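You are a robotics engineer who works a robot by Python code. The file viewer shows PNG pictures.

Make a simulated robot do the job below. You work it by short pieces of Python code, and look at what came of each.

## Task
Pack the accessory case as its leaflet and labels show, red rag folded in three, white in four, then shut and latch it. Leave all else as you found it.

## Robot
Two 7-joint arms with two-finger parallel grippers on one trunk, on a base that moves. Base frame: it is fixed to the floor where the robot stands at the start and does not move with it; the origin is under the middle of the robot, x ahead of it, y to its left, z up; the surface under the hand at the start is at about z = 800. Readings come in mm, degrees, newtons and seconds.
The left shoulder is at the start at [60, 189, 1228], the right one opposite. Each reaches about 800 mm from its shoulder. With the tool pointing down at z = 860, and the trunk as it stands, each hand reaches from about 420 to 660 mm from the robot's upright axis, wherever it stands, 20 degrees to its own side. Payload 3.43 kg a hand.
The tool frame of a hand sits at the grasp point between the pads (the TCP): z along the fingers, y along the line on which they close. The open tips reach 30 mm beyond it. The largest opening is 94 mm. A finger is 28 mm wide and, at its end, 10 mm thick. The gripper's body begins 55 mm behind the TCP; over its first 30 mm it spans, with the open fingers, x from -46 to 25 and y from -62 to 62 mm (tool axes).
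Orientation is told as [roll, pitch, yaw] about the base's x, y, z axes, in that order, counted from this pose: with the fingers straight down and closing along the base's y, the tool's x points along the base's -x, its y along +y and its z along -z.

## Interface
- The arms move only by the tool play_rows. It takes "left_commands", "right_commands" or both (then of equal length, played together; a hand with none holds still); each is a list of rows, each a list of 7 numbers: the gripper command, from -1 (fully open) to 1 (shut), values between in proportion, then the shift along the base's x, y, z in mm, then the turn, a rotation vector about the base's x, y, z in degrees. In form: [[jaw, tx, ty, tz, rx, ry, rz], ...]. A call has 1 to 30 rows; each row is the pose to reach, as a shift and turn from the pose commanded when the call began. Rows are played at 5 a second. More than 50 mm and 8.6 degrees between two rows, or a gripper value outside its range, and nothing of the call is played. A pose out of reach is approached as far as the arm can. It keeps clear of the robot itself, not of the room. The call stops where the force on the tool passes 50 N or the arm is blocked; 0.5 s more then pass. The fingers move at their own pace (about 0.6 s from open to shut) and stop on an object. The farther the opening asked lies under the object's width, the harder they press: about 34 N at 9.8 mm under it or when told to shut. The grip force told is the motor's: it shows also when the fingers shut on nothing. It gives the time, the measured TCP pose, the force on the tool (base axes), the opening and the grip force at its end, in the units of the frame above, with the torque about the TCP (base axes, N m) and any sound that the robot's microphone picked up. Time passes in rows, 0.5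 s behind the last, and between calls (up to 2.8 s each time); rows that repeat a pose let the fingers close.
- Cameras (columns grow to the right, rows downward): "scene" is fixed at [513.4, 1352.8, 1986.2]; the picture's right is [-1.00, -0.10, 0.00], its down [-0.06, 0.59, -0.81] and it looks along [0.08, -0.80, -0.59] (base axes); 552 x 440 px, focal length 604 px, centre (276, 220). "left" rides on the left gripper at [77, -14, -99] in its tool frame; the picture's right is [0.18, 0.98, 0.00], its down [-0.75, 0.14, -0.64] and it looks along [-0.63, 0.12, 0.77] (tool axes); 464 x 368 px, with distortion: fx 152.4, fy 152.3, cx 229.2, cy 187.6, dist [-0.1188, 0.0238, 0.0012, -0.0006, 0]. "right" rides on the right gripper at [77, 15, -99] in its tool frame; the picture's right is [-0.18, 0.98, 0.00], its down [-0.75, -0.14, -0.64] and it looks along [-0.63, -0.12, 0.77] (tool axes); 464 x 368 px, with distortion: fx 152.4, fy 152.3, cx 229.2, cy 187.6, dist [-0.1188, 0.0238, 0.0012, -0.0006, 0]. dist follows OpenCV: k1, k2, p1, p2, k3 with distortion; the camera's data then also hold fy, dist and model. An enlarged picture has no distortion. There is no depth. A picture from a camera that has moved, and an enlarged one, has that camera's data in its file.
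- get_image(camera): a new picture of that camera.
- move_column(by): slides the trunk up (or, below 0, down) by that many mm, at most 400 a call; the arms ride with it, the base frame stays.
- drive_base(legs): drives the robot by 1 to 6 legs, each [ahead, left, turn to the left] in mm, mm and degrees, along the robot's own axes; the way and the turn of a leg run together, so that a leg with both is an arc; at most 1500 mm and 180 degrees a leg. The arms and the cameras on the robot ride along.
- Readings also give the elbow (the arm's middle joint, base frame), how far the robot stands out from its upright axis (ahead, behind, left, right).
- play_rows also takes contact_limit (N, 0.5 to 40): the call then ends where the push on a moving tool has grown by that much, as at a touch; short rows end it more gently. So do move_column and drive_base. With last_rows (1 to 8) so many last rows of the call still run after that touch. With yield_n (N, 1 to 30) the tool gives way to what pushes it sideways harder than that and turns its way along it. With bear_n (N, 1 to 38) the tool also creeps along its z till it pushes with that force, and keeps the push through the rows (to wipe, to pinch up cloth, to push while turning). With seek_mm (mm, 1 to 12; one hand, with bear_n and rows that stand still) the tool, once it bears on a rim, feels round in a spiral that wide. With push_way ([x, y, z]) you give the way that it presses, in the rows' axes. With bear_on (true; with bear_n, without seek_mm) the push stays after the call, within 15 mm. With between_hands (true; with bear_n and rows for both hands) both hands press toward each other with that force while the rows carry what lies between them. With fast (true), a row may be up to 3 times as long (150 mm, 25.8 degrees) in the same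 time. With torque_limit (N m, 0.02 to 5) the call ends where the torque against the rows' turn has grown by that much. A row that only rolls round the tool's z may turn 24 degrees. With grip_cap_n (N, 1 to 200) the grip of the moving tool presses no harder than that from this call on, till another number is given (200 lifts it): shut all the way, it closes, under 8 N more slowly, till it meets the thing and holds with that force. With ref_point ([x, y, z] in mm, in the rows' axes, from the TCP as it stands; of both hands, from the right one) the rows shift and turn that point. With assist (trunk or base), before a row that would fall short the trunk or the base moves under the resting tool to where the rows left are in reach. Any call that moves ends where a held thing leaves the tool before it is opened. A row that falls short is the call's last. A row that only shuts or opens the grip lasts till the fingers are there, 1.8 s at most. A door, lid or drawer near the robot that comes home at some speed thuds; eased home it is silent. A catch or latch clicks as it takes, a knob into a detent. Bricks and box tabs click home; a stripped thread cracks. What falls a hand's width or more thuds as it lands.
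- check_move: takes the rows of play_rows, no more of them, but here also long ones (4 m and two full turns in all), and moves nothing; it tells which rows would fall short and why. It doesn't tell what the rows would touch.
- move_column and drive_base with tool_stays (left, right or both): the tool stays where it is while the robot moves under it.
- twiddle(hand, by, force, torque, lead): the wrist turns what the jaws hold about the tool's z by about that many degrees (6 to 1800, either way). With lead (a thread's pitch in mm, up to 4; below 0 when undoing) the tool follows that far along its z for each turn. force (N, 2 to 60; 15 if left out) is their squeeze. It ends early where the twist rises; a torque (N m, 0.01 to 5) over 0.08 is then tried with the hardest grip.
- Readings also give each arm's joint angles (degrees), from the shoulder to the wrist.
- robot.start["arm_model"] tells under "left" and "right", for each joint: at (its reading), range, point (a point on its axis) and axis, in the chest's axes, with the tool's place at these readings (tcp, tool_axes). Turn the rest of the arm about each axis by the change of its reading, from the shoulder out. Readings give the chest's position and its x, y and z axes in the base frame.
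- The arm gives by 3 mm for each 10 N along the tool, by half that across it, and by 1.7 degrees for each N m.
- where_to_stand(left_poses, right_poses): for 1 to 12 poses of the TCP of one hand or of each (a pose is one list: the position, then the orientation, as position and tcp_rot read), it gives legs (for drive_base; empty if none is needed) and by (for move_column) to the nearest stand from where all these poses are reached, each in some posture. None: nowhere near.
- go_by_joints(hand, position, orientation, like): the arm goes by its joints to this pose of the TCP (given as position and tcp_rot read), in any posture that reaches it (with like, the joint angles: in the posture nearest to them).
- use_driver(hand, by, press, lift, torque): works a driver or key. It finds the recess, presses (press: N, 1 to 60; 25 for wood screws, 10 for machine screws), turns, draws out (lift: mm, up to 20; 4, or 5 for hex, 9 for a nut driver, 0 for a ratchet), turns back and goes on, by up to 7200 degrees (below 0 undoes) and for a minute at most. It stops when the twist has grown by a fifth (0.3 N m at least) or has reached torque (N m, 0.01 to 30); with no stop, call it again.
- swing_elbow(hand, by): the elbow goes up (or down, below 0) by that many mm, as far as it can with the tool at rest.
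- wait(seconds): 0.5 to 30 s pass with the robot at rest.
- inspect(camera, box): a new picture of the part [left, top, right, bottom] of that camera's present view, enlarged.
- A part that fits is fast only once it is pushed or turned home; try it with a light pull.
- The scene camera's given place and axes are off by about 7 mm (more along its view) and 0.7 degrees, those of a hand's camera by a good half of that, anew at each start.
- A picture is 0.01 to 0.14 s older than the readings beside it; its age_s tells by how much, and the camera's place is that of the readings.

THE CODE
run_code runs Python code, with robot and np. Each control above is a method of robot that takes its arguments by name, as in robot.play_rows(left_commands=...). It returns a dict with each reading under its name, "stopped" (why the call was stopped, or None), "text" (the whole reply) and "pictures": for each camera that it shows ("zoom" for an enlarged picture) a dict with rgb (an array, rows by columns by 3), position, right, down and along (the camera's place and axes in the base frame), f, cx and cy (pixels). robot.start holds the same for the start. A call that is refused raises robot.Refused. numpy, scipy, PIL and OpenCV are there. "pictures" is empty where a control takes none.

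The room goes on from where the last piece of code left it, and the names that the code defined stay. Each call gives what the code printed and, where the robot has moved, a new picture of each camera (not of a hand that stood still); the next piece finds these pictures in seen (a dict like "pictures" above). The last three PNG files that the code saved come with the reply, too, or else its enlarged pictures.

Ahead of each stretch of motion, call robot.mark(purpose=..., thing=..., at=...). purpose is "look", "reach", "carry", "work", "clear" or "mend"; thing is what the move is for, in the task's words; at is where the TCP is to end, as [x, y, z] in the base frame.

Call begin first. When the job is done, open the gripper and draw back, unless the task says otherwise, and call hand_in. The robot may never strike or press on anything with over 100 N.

Request:
begin()

```text
The code runs in /workdir/runs/start0.
t: 0.0
left_position: [344.4, -64.6, 1002.3]
left_tcp_rot: [-0.2, 0.1, 0.0]
left_ft_force: [0.8, 0.3, 0.5]
left_moment: [-0.03, -0.03, 0.02]
left_gripper_width: 94.1
left_finger_force: 0.0
left_joint angles: [-41.7, 29.7, 23.7, 99.9, 0.1, 26.6, 41.7]
left_elbow: [228.7, 37.7, 1432.9]
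right_position: [284.7, -379.2, 1039.7]
right_tcp_rot: [0.1, 0.2, 0.1]
right_ft_force: [-0.2, 0.3, 0.3]
right_moment: [0.0, 0.03, 0.03]
right_gripper_width: 94.3
right_finger_force: 0.0
right_joint angles: [40.1, 13.0, 25.6, 120.0, 0.0, 21.3, -40.1]
right_elbow: [183.5, -293.5, 1484.8]
trunk travel left (down, up): [-800.0, 190.0]
robot x, y, heading: [1.0, -0.5, -0.1]
stands out: [399.0, 230.0, 280.0, 441.0]
chest position: [1.1, -1.1, 1227.7]
chest axes: [[1.0, 0.0, -0.0011], [0.0, 1.0, 0.0014], [0.0011, -0.0014, 1.0]]
at 0 s; pictures: scene, right, left
```

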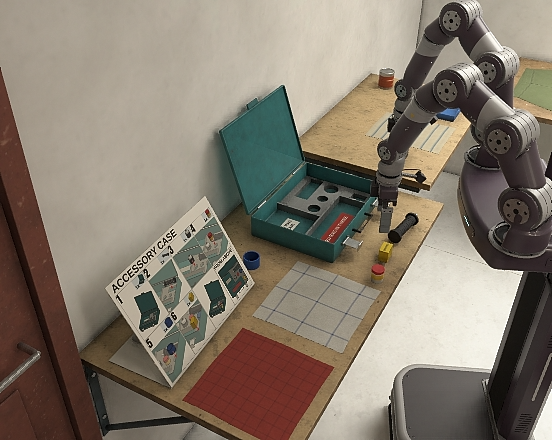

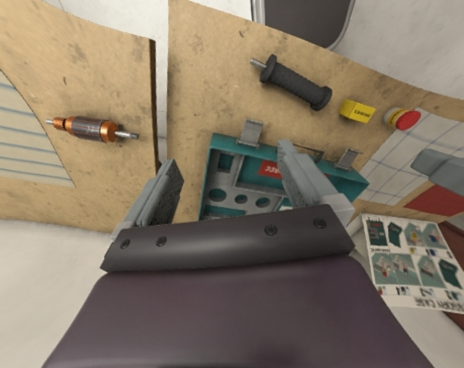

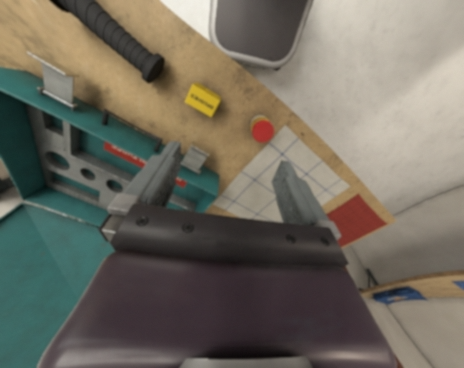

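```python
from PIL import Image
import cv2
print(robot.start.keys())
for k,v in robot.start.items():
    if k not in('pictures','text'): print(k,v)
def save(r,name,cam='zoom',scale=1):
    im=Image.fromarray(r['pictures'][cam]['rgb']); 
    if scale!=1: im=im.resize((int(im.width*scale),int(im.height*scale)),Image.LANCZOS)
    im.save(name); print(name,im.size)
r=robot.inspect(camera='scene',box=[100,190,260,390]); save(r,'a.png'); print(r['text'])
r=robot.inspect(camera='scene',box=[230,140,430,300]); save(r,'b.png')
r=robot.inspect(camera='scene',box=[170,230,420,440]); save(r,'c.png')
```

```text
dict_keys(['stopped', 'text', 't', 'left_position', 'left_tcp_rot', 'left_ft_force', 'left_moment', 'left_gripper_width', 'left_finger_force', 'left_joint angles', 'left_elbow', 'right_position', 'right_tcp_rot', 'right_ft_force', 'right_moment', 'right_gripper_width', 'right_finger_force', 'right_joint angles', 'right_elbow', 'trunk travel left (down, up)', 'robot x, y, heading', 'stands out', 'chest position', 'chest axes', 'pictures', 'arm_model'])
stopped None
t 0.0
left_position [344.4, -64.6, 1002.3]
left_tcp_rot [-0.2, 0.1, 0.0]
left_ft_force [0.8, 0.3, 0.5]
left_moment [-0.03, -0.03, 0.02]
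left_gripper_width 94.1
left_finger_force 0.0
left_joint angles [-41.7, 29.7, 23.7, 99.9, 0.1, 26.6, 41.7]
left_elbow [228.7, 37.7, 1432.9]
right_position [284.7, -379.2, 1039.7]
right_tcp_rot [0.1, 0.2, 0.1]
right_ft_force [-0.2, 0.3, 0.3]
right_moment [0.0, 0.03, 0.03]
right_gripper_width 94.3
right_finger_force 0.0
right_joint angles [40.1, 13.0, 25.6, 120.0, 0.0, 21.3, -40.1]
right_elbow [183.5, -293.5, 1484.8]
trunk travel left (down, up) [-800.0, 190.0]
robot x, y, heading [1.0, -0.5, -0.1]
stands out [399.0, 230.0, 280.0, 441.0]
chest position [1.1, -1.1, 1227.7]
chest axes [[1.0, 0.0, -0.0011], [0.0, 1.0, 0.0014], [0.0011, -0.0014, 1.0]]
arm_model {'left': {'at': [-41.71, 29.67, 23.65, 99.93, 0.05, 26.58, 41.65], 'range': [[-129.0, 129.0], [-18.0, 155.0], [-26.0, 95.0], [2.0, 147.0], [-164.0, 164.0], [-115.0, 55.0], [-172.0, 172.0]], 'point': [[58.8, 190.4, -99.8], [58.7, 190.5, 0.2], [117.2, 138.4, 138.3], [227.7, 40.0, 205.5], [279.9, -6.6, 144.0], [341.9, -61.9, -20.1], [342.1, -62.2, -90.1]], 'axis': [[-0.0011, 0.0014, 1.0], [0.6653, 0.7465, -0.0003], [0.6653, 0.7465, -0.0003], [0.6653, 0.7465, -0.0003], [-0.3369, 0.3006, 0.8923], [0.6647, 0.7471, -0.0007], [-0.003, 0.0036, 1.0]], 'slides': [False, False, False, False, False, False, False], 'tcp': [342.5, -62.7, -225.1], 'tool_axes': [[-1.0, 0.0001, -0.003], [0.0002, 1.0, -0.0036], [0.003, -0.0036, -1.0]]}, 'right': {'at': [40.09, 13.05, 25.64, 119.98, -0.04, 21.31, -40.06], 'range': [[-129.0, 129.0], [-18.0, 155.0], [-26.0, 95.0], [2.0, 147.0], [-164.0, 164.0], [-115.0, 55.0], [-172.0, 172.0]], 'point': [[58.8, -187.3, -99.3], [58.7, -187.2, 0.7], [85.9, -210.0, 155.4], [182.5, -291.2, 257.9], [231.3, -332.4, 190.0], [282.7, -375.7, 18.8], [282.8, -375.9, -51.2]], 'axis': [[0.0011, -0.0014, -1.0], [0.644, 0.765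, -0.0003], [0.644, 0.765, -0.0003], [0.644, 0.765, -0.0003], [0.2792, -0.2355, -0.9309], [0.6435, 0.7655, -0.0006], [0.0012, -0.0018, -1.0]], 'slides': [False, False, False, False, False, False, False], 'tcp': [282.9, -376.1, -186.2], 'tool_axes': [[-1.0, -0.0001, -0.0012], [-0.0001, 1.0, -0.0018], [0.0012, -0.0018, -1.0]]}}
a.png (552, 440)
2.20 times; it has an f, cx and cy of its own
b.png (552, 440)
c.png (552, 440)
at 0 s; pictures: a.png, b.png, c.png
```

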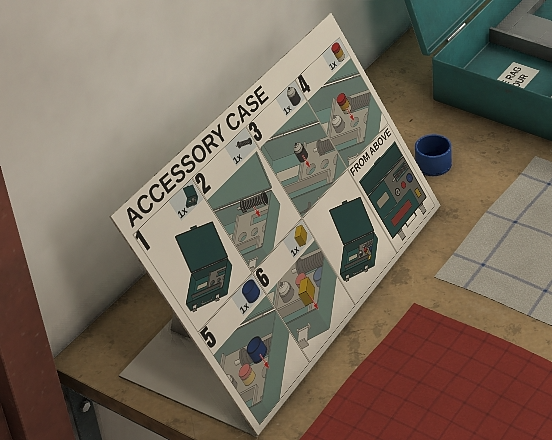

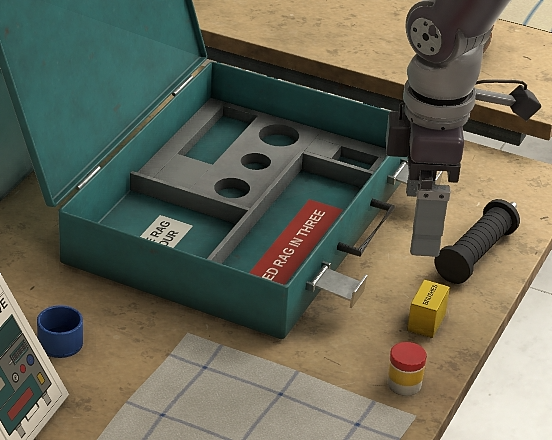

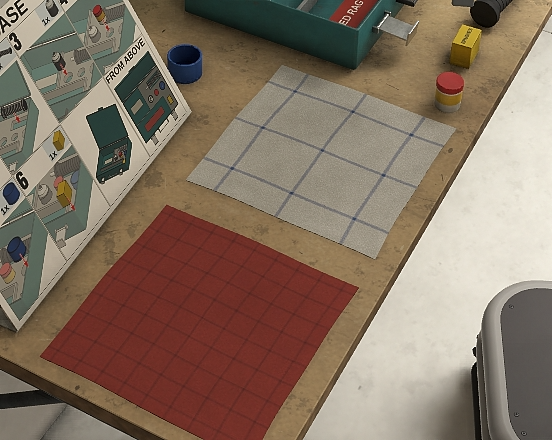

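```python
def zoom(cam,box,name=None,scale=1):
    r=robot.inspect(camera=cam,box=box)
    if name: save(r,name,scale=scale)
    return r['pictures']['zoom']
z1=zoom('scene',[150,195,255,279],'a.png',2)
z2=zoom('scene',[175,245,267,318],'b.png',2)
z3=zoom('scene',[110,265,215,349],'c.png',2)
print({k:v for k,v in z1.items() if k!='rgb'})
print({k:v for k,v in robot.start['pictures']['left'].items() if k!='rgb'})
print({k:v for k,v in robot.start['pictures']['scene'].items() if k!='rgb'})
```

```text
a.png (1104, 880)
b.png (1104, 880)
c.png (1104, 880)
{'position': array([ 513.4, 1352.8, 1986.2]), 'right': array([-0.9953, -0.0966,  0.    ]), 'down': array([-0.0571,  0.5884, -0.8066]), 'along': array([ 0.0779, -0.8028, -0.5912]), 'f': 3166.1, 'cx': 661.0, 'cy': 131.0, 'age_s': 0.089}
{'position': array([ 267.9,  -78.2, 1101. ]), 'right': array([-0.1841,  0.9829, -0.0014]), 'down': array([0.7528, 0.1419, 0.6428]), 'along': array([ 0.6321,  0.1172, -0.766 ]), 'f': 152.4, 'cx': 229.2, 'cy': 187.6, 'fy': 152.3, 'dist': array([-0.1188,  0.0238,  0.0012, -0.0006,  0.    ]), 'model': 'radial', 'age_s': 0.072}
{'position': array([ 513.4, 1352.8, 1986.2]), 'right': array([-0.9953, -0.0966,  0.    ]), 'down': array([-0.0571,  0.5884, -0.8066]), 'along': array([ 0.0779, -0.8028, -0.5912]), 'f': 604.4, 'cx': 276.0, 'cy': 220.0, 'age_s': 0.089}
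at 0 s; pictures: a.png, b.png, c.png
```

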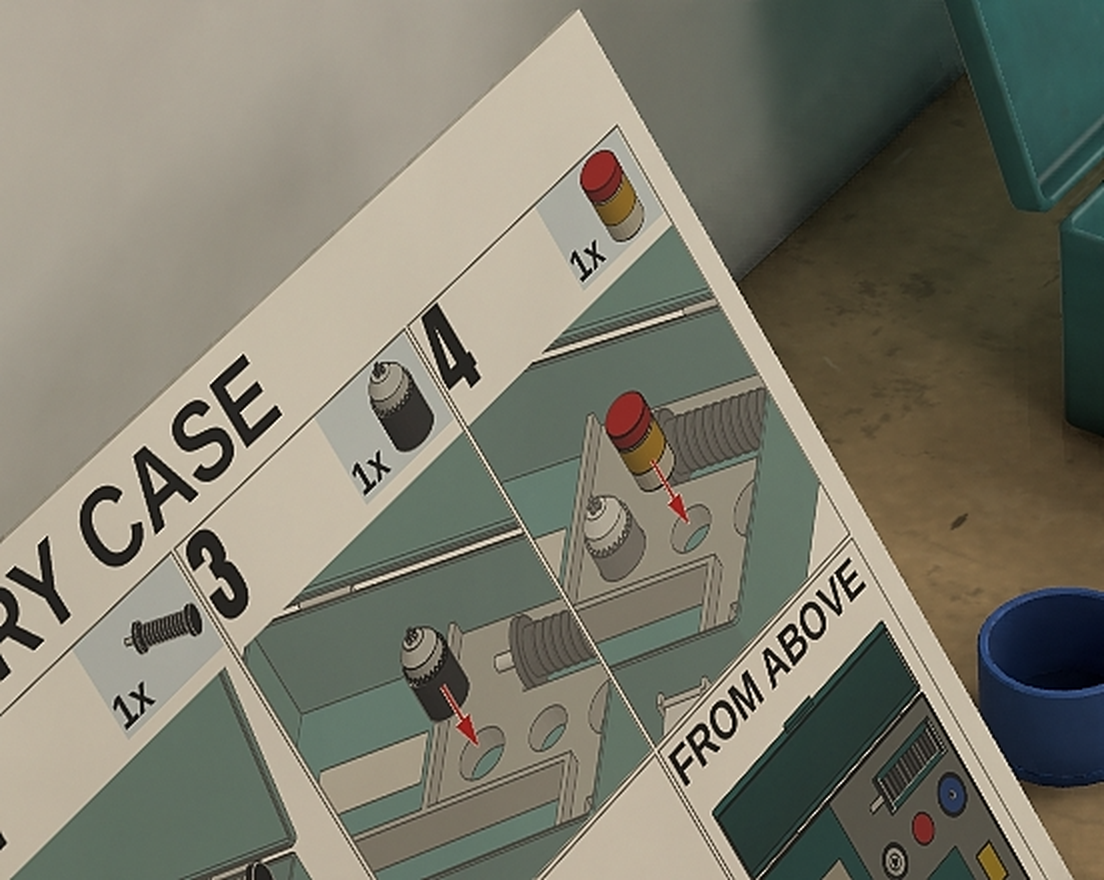

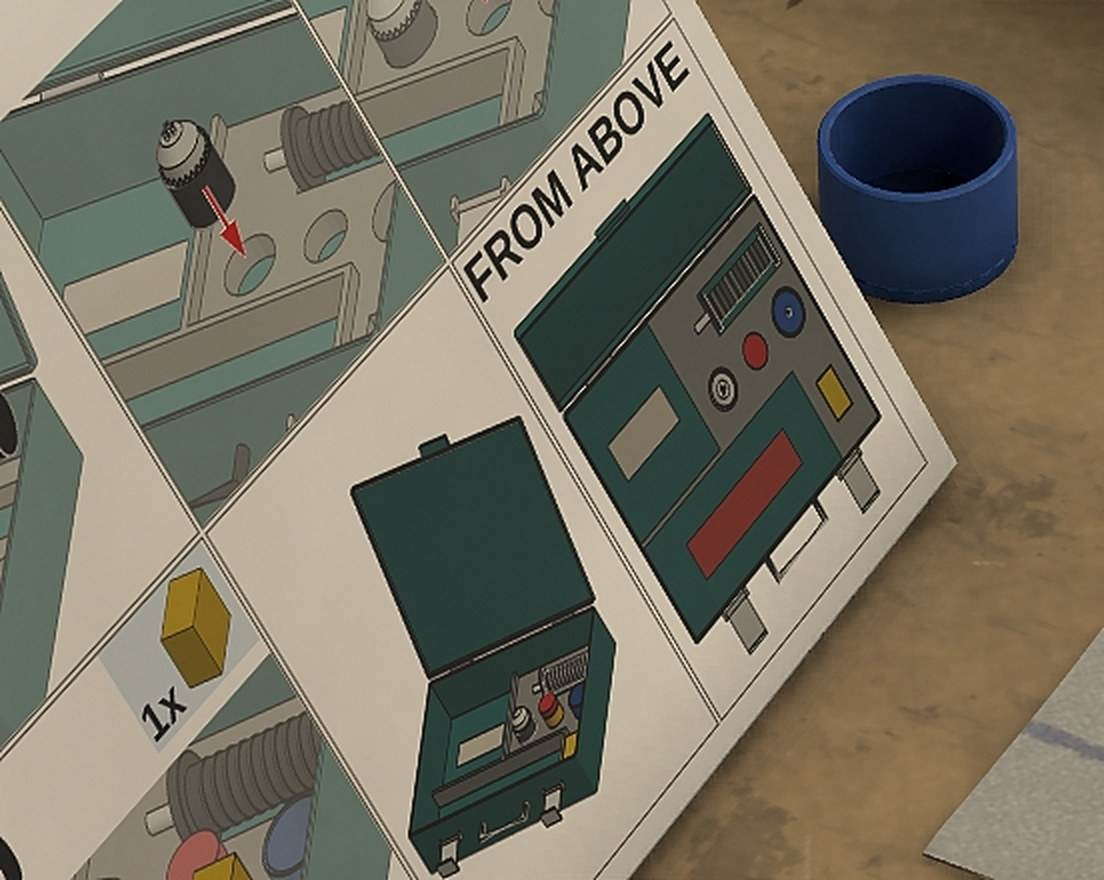

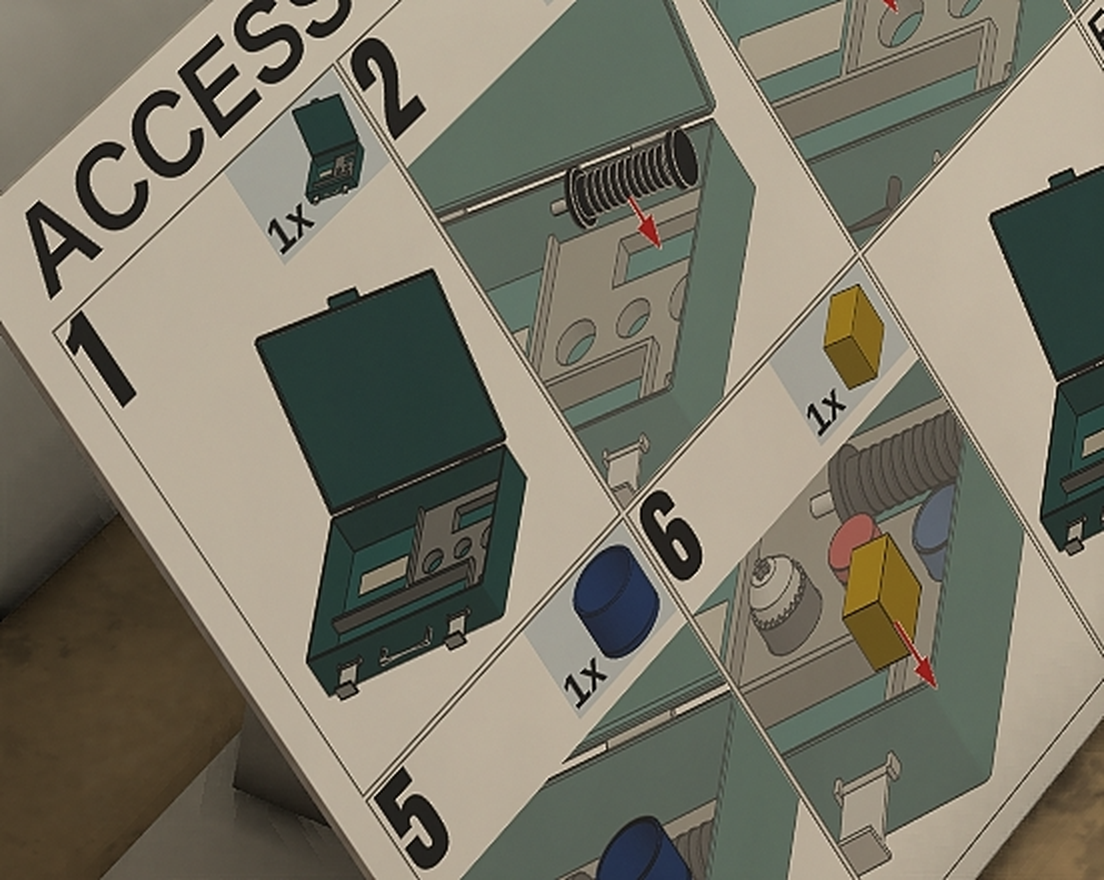

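```python
def ray(p,u,v):
    if 'dist' in p and p.get('dist') is not None:
        K=np.array([[p['f'],0,p['cx']],[0,p.get('fy',p['f']),p['cy']],[0,0,1.]])
        xy=cv2.undistortPointsIter(np.array([[[u,v]]],float),K,np.array(p['dist'],float),None,None,(cv2.TERM_CRITERIA_COUNT|cv2.TERM_CRITERIA_EPS,100,1e-9))[0,0]
        x,y=xy
    else:
        x=(u-p['cx'])/p['f']; y=(v-p['cy'])/p['f']
    d=np.array(p['along'])+x*np.array(p['right'])+y*np.array(p['down'])
    return np.array(p['position'],float),d/np.linalg.norm(d)
def hit(p,u,v,z):
    o,d=ray(p,u,v); t=(z-o[2])/d[2]; return o+t*d
def proj(p,P):
    P=np.atleast_2d(np.array(P,float))-np.array(p['position'])
    x=P@p['right']; y=P@p['down']; z=P@p['along']
    x=x/z;y=y/z
    if p.get('dist') is not None:
        k1,k2,p1,p2,k3=p['dist']; r2=x*x+y*y
        rad=1+k1*r2+k2*r2**2+k3*r2**3
        x,y=x*rad+2*p1*x*y+p2*(r2+2*x*x), y*rad+p1*(r2+2*y*y)+2*p2*x*y
    return np.stack([p['cx']+p['f']*x,p['cy']+p.get('fy',p['f'])*y],-1)
def tri(obs):
    A=np.zeros((3,3));b=np.zeros(3)
    rs=[ray(*o) for o in obs]
    for o,d in rs:
        M=np.eye(3)-np.outer(d,d);A+=M;b+=M@o
    X=np.linalg.solve(A,b)
    return X,[round(float(np.linalg.norm(np.cross(X-o,d))),1) for o,d in rs]
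def mosaic(cam,box,k=6):
    # high res picture stitched through homographies; returns a picture dict
    base=robot.get_image(camera=cam)['pictures'][cam]
    W,H=base['rgb'].shape[1],base['rgb'].shape[0]
    tw,th=W/k,H/k
    x0,y0,x1,y1=box
    out=np.zeros((int((y1-y0)*k),int((x1-x0)*k),3),np.uint8)
    P=dict(base); P['f']=base['f']*k; P['cx']=(base['cx']-x0)*k; P['cy']=(base['cy']-y0)*k
    for ty in np.arange(y0,y1,th-3):
        for tx in np.arange(x0,x1,tw-3):
            tx=min(tx,W-tw); ty_=min(ty,H-th)
            z=zoom(cam,[float(tx),float(ty_),float(tx+tw),float(ty_+th)])
            s=P['f']/z['f']
            M=np.array([[s,0,P['cx']-s*z['cx']],[0,s,P['cy']-s*z['cy']]])
            w=cv2.warpAffine(z['rgb'],M,(out.shape[1],out.shape[0]))
            m=cv2.warpAffine(np.ones(z['rgb'].shape[:2],np.uint8)*255,M,(out.shape[1],out.shape[0]))==255
            out[m]=w[m]
    P['rgb']=out
    return P
S0=mosaic('scene',[80,50,460,440])
print(S0['rgb'].shape)
Image.fromarray(S0['rgb']).save('S0.png')
# rectify leaflet
c=np.array([[105,288],[207,196],[255,285],[172,388]],float)
c=(c-[80,50])*6
Hm=cv2.getPerspectiveTransform(c.astype(np.float32),np.array([[20,20],[1420,20],[1420,1020],[20,1020]],np.float32))
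Image.fromarray(cv2.warpPerspective(S0['rgb'],Hm,(1440,1040),flags=cv2.INTER_CUBIC)).save('a.png')
z=zoom('scene',[330,50,552,226],'b.png',2)
```

```text
(2340, 2280, 3)
b.png (1104, 880)
at 0 s; pictures: a.png, b.png
```

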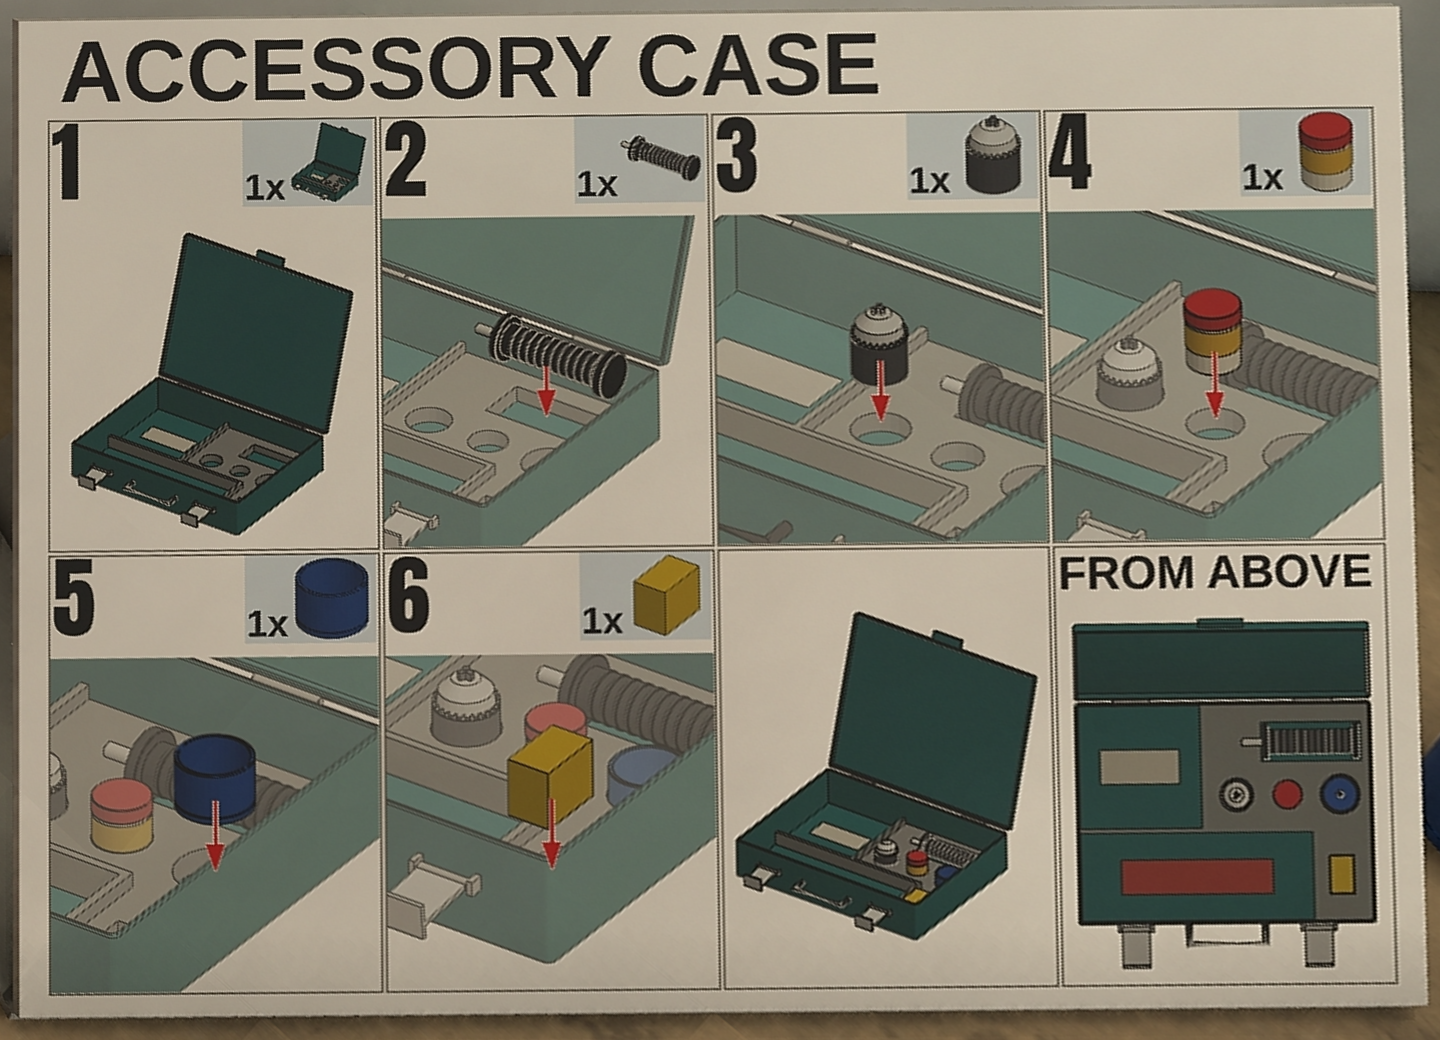

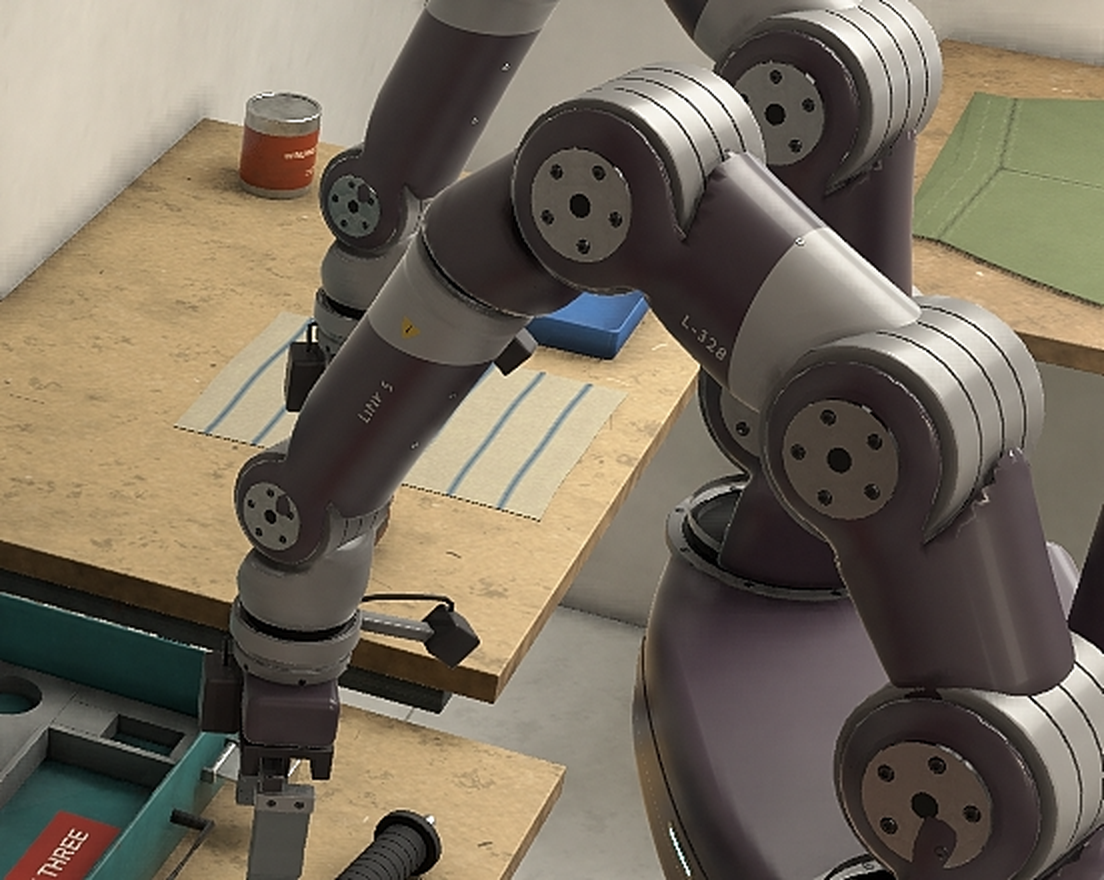

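```python
z=zoom('right',[200,30,464,240],'a.png',2)
z=zoom('right',[330,170,464,320],'b.png',2)
z=zoom('left',[200,100,464,330],'c.png',2)
```

```text
a.png (928, 748)
b.png (928, 748)
c.png (928, 748)
at 0 s; pictures: a.png, b.png, c.png
```

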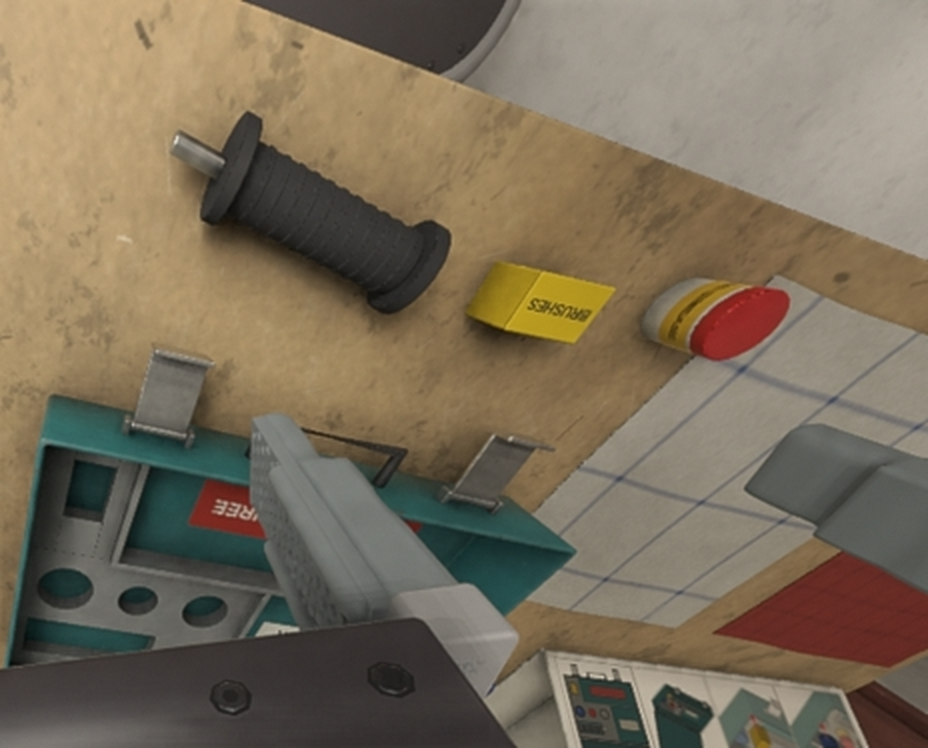

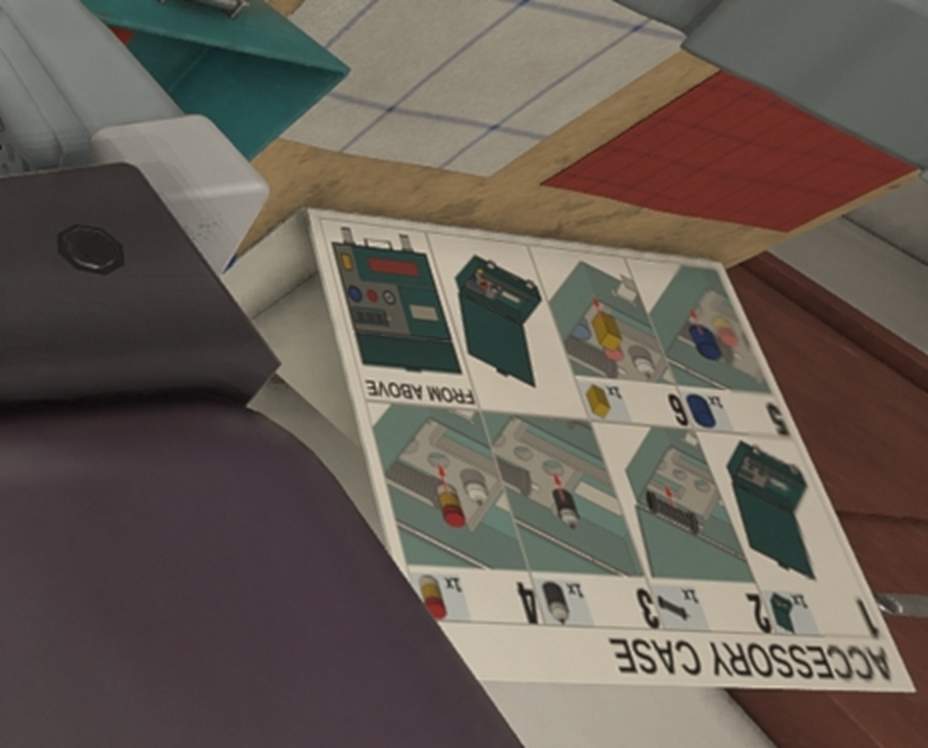

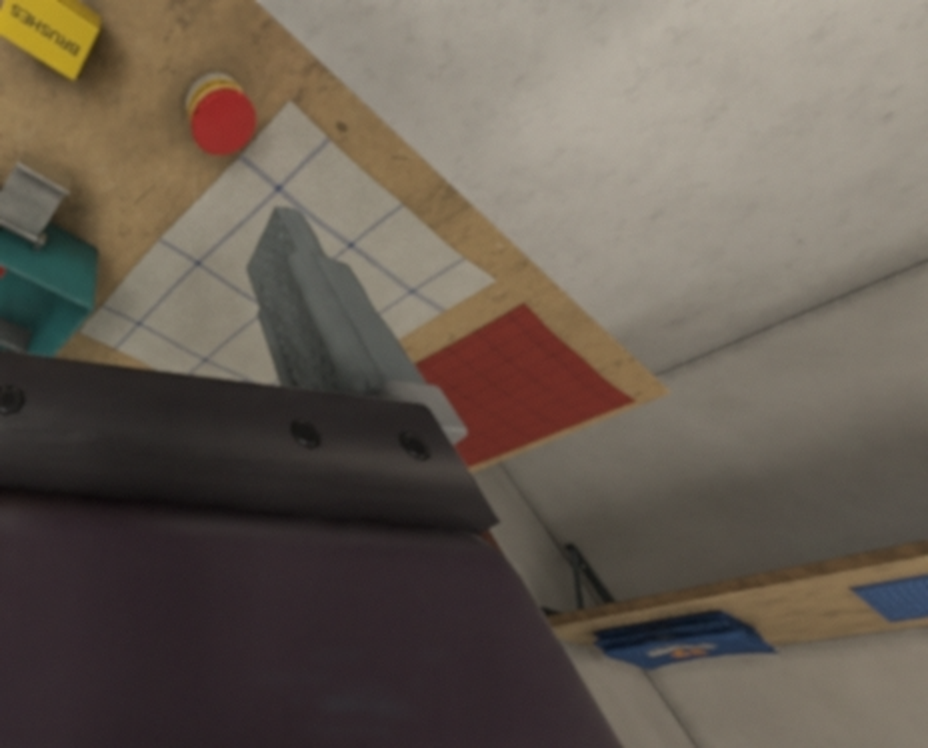

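View /workdir/runs/start0/S0.png

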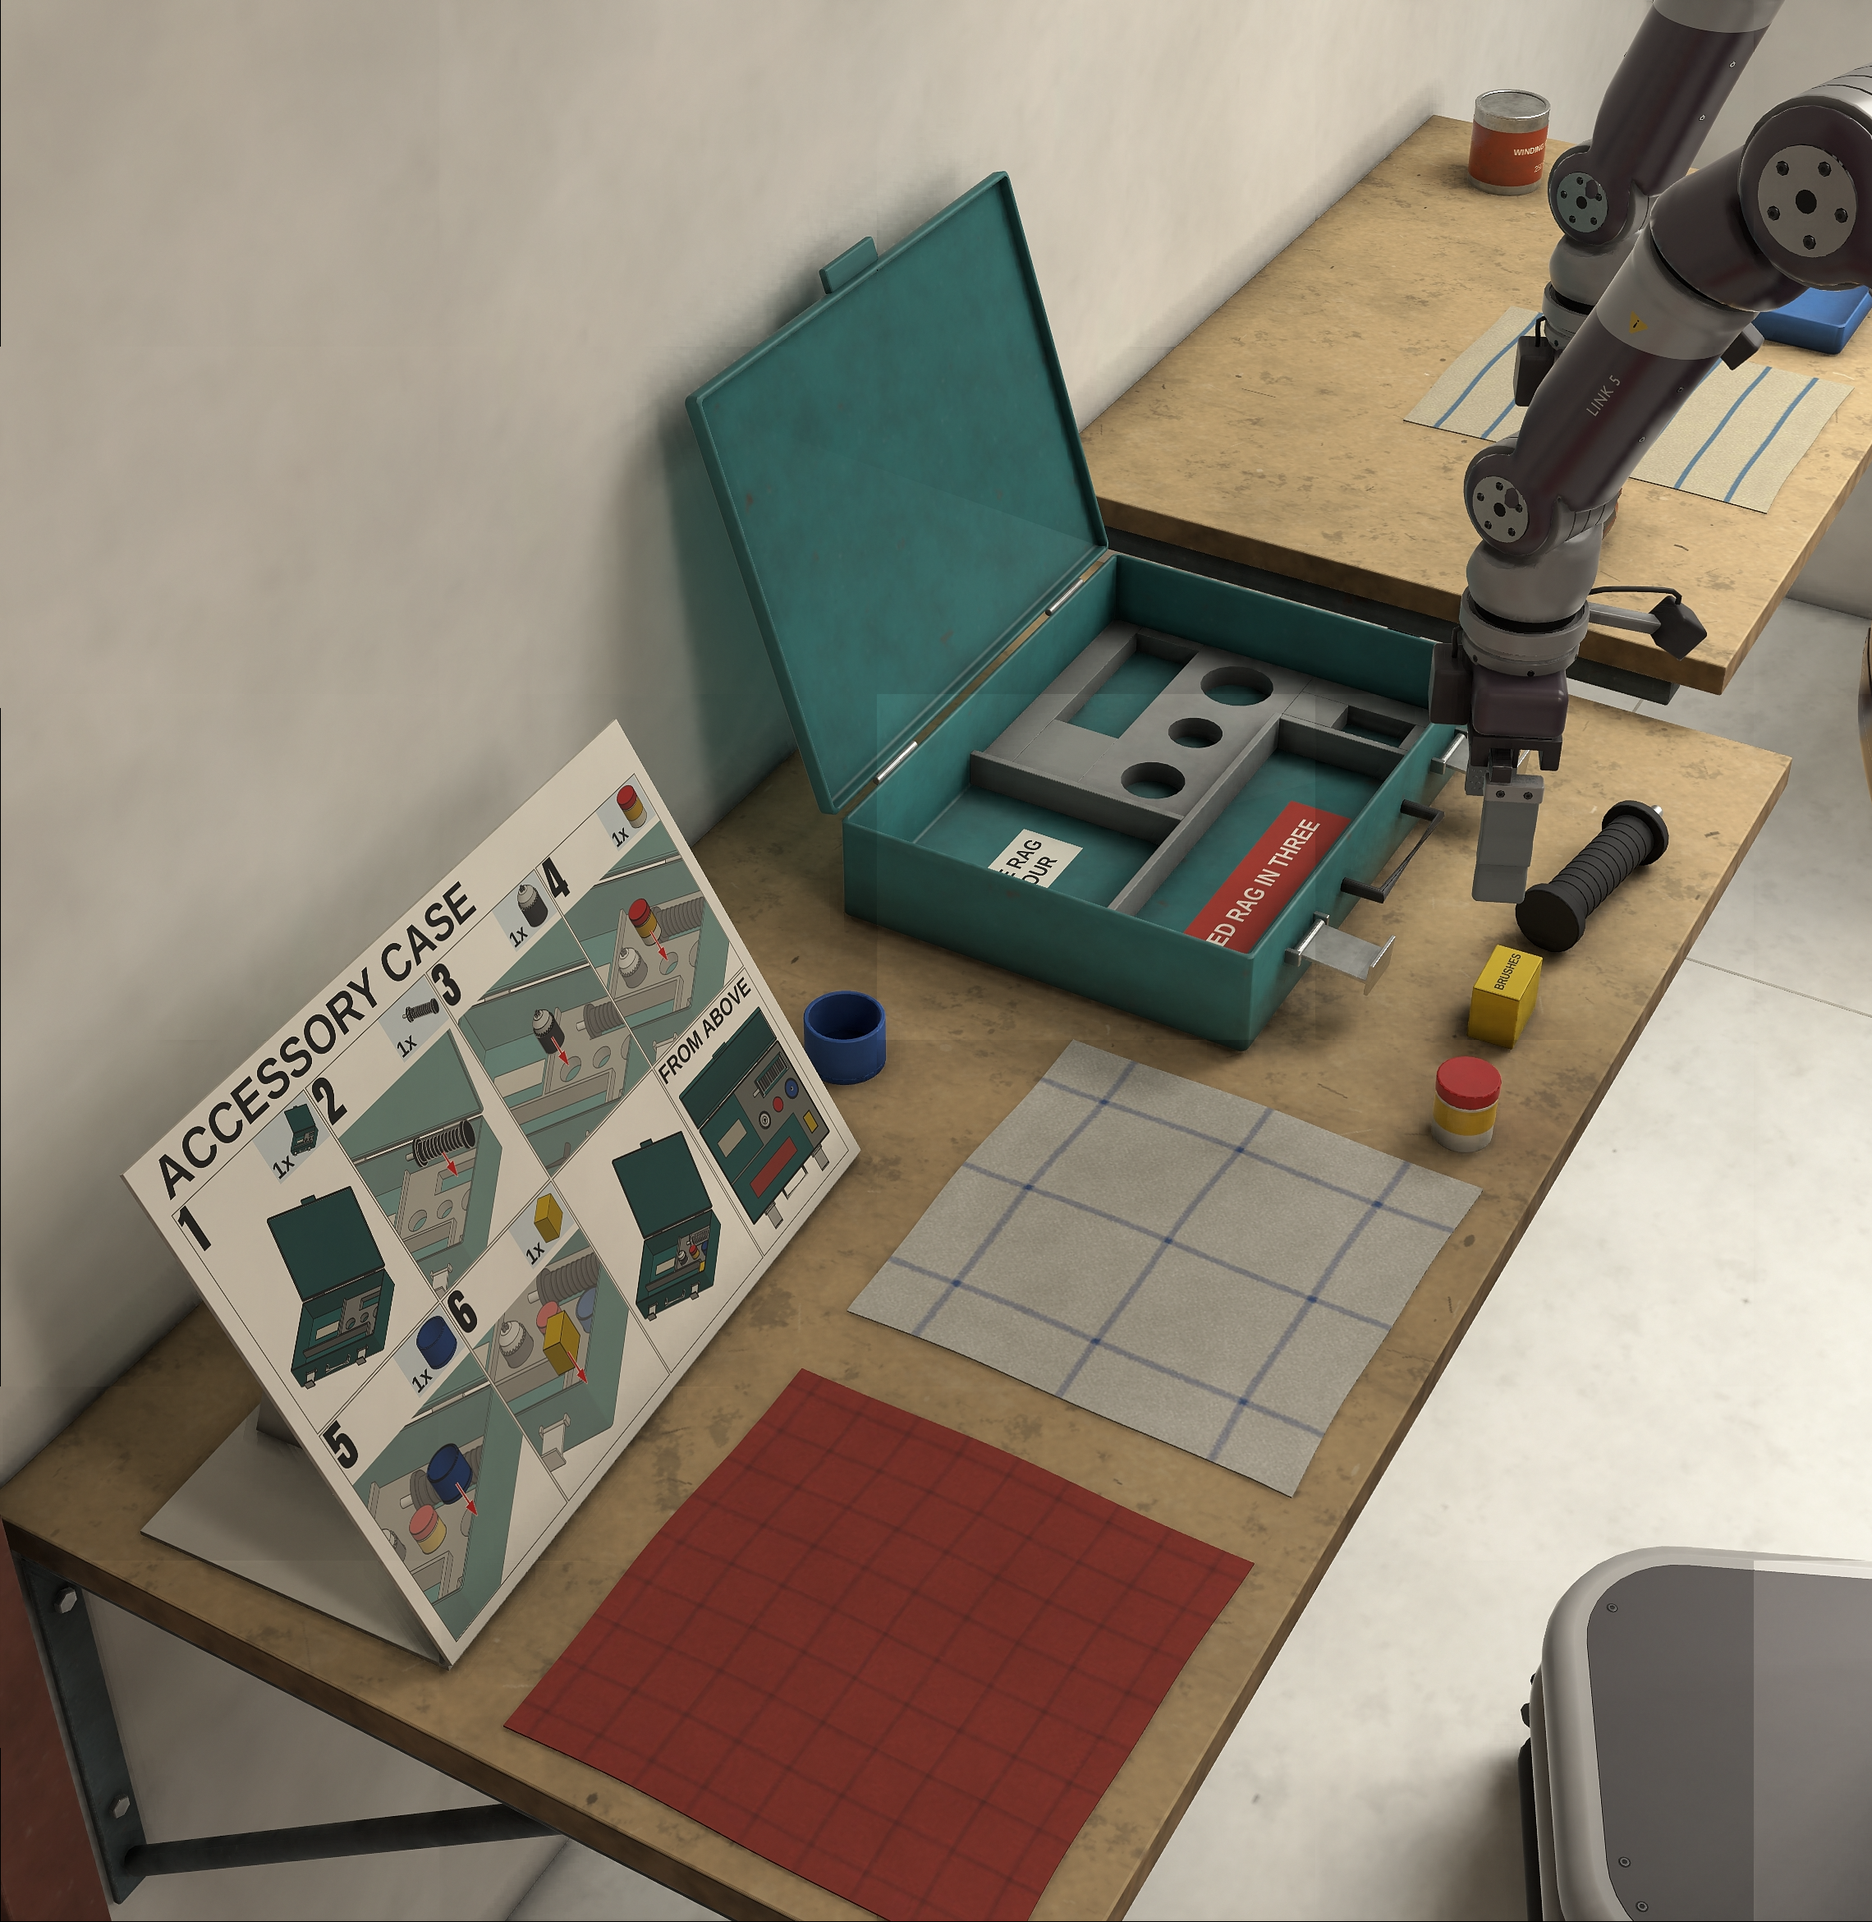

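```python
from PIL import ImageDraw
def ortho(p,z,xr,yr,s=1.5,name=None,grid=50):
    # image: up = +x, left = +y
    W=int((yr[1]-yr[0])*s);H=int((xr[1]-xr[0])*s)
    uu,vv=np.meshgrid(np.arange(W),np.arange(H))
    P=np.stack([xr[1]-vv/s,yr[1]-uu/s,np.full(uu.shape,float(z))],-1).reshape(-1,3)
    q=proj(p,P); 
    bad=((P-p['position'])@p['along'])<1
    q[bad]=-10
    q=q.reshape(H,W,2).astype(np.float32)
    im=cv2.remap(p['rgb'],q[...,0]-.5,q[...,1]-.5,cv2.INTER_CUBIC)
    I=Image.fromarray(im);d=ImageDraw.Draw(I,'RGBA')
    if grid:
      for x in range(int(np.ceil(xr[0]/grid)*grid),int(xr[1]),grid):
        d.line([(0,(xr[1]-x)*s),(W,(xr[1]-x)*s)],fill=(255,255,0,70));d.text((2,(xr[1]-x)*s),str(x),fill=(255,255,0,255))
      for y in range(int(np.ceil(yr[0]/grid)*grid),int(yr[1]),grid):
        d.line([((yr[1]-y)*s,0),((yr[1]-y)*s,H)],fill=(255,255,0,70));d.text(((yr[1]-y)*s+2,2),str(y),fill=(255,255,0,255))
    if name: I.save(name)
    return I
ortho(S0,800,(100,1050),(-600,750),1.1,'a.png')
R0=zoom('right',[200,30,464,240]);L0=zoom('left',[200,100,464,330])
k=2280/1904
print(tri([(S0,1507*k,1210*k),(R0,776/2,276/2),(L0,291/2,101/2)]))
print(tri([(S0,1314*k,1521*k),(L0,494/2,279/2)]))
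print(tri([(S0,1275*k,1589*k),(L0,526/2,304/2)]))
print(tri([(S0,1400*k,1224*k),(R0,742/2,368/2),(L0,279/2,188/2)]))
print(tri([(S0,1261*k,1168*k),(R0,700/2,502/2),(L0,199/2,262/2)]))
print('case corner',tri([(S0,1274*k,972*k),(R0,575/2,550/2),(L0,93/2,307/2)]))
print('jar top',tri([(S0,1494*k,1093*k),(R0,740/2,323/2),(L0,223/2,121/2)]))
```

```text
(array([336.94791235,  50.25817668, 793.30432581]), [0.4, 2.2, 1.8])
(array([447.53575218, 296.53606539, 797.9119583 ]), [1.9, 1.9])
(array([466.86223289, 344.86941319, 800.72126039]), [2.2, 2.2])
(array([398.63868096,  68.34737968, 793.75885975]), [0.2, 3.1, 3.1])
(array([477.20661279,  40.48227852, 818.42119076]), [10.3, 19.9, 20.0])
case corner (array([478.79472415, -61.42482783, 871.12716196]), [2.6, 0.9, 3.4])
jar top (array([345.97636663,  -3.00916049, 834.93045168]), [0.9, 2.7, 1.9])
at 0 s; pictures: a.png
```

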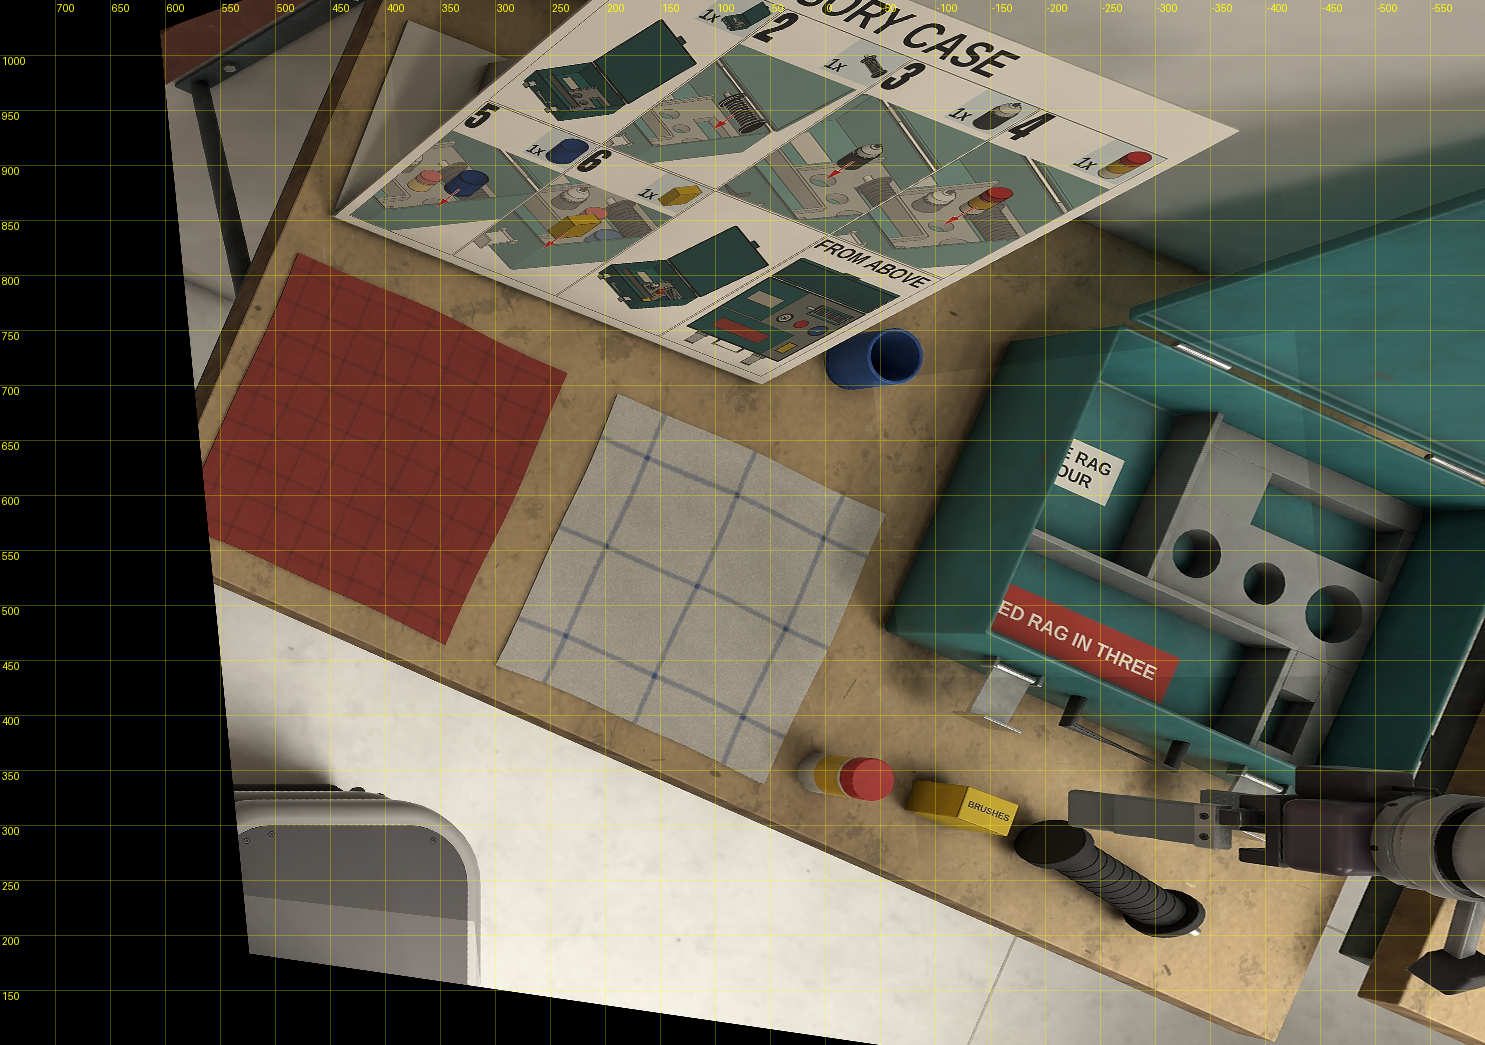

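```python
from scipy.spatial.transform import Rotation as Rot, Slerp
np.set_printoptions(precision=1,suppress=True,linewidth=160)
R_DOWN=np.diag([-1.,1,-1])
def rpy2R(rpy): return Rot.from_euler('xyz',rpy,degrees=True).as_matrix()@R_DOWN
def R2rpy(R): return Rot.from_matrix(R@R_DOWN.T).as_euler('xyz',degrees=True)
ST=dict(robot.start)
def pose(h,st=None):
    st=st or ST
    return np.array(st[h+'_position'],float),rpy2R(st[h+'_tcp_rot'])
def chk(h,P,R,verbose=True):
    p0,R0_=pose(h)
    row=[-1,*(np.array(P)-p0),*Rot.from_matrix(R@R0_.T).as_rotvec(degrees=True)]
    r=robot.check_move(**{h+'_commands':[list(map(float,row))]})
    if verbose: print(h,P,r['text'])
    return r
r=chk('right',[250,-230,830],rpy2R([0,0,-23-90]))
print(r.keys())
r=chk('right',[250,-230,830],rpy2R([0,0,-23+90]))
r=chk('right',[250,-230,830],rpy2R([0,0,-23]))
r=chk('left',[346,-3,840],rpy2R([0,0,-23]))
r=chk('left',[722,-22,840],rpy2R([0,0,-23]))
r=chk('left',[322,-100,840],rpy2R([0,0,-23]))
r=chk('right',[322,-100,840],rpy2R([0,0,-23]))
r=chk('right',[600,-400,850],rpy2R([0,0,-23+90]))
r=chk('right',[600,-400,850],rpy2R([0,0,-23-90]))
```

```text
right [250, -230, 830] every row is in reach
dict_keys(['stopped', 'text', 'every row is in reach', 'pictures'])
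right [250, -230, 830] every row is in reach
right [250, -230, 830] every row is in reach
left [346, -3, 840] every row is in reach
left [722, -22, 840] left hand would fall short: row 1 (row 1: joint 6 at its end (1 is at the shoulder); short by 161.0 mm and 9.0 degrees; no clear posture reaches the last pose from here; it does with the base 200.0 mm ahead and 0.0 to the left; with assist the robot looks for a place from which the rows are in reach)
left [322, -100, 840] every row is in reach
right [322, -100, 840] right hand would fall short: row 1 (row 1: the arm would meet the other arm; short by 80.0 mm and 5.0 degrees; no clear posture reaches the last pose from here; it does with the base 71.0 mm ahead and 71.0 to the left; it does with the tool turned by [28.0, 11.0, 0.0] degrees about the base axes; with assist the robot looks for a place from which the rows are in reach)
right [600, -400, 850] right hand would fall short: row 1 (row 1: joint 6 at its end (1 is at the shoulder); short by 21.0 mm and 4.0 degrees; no clear posture reaches the last pose from here; it does with the base 100.0 mm ahead and 0.0 to the left; it does with the tool turned by [-12.0, -28.0, 0.0] degrees about the base axes; with assist the robot looks for a place from which the rows are in reach)
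right [600, -400, 850] right hand would fall short: row 1 (row 1: joint 6 at its end (1 is at the shoulder); short by 21.0 mm and 7.0 degrees; no clear posture reaches the last pose from here; it does with the base 100.0 mm ahead and 0.0 to the left; it does with the tool turned by [11.0, -28.0, 0.0] degrees about the base axes; with assist the robot looks for a place from which the rows are in reach)
at 0 s; pictures: scene
```

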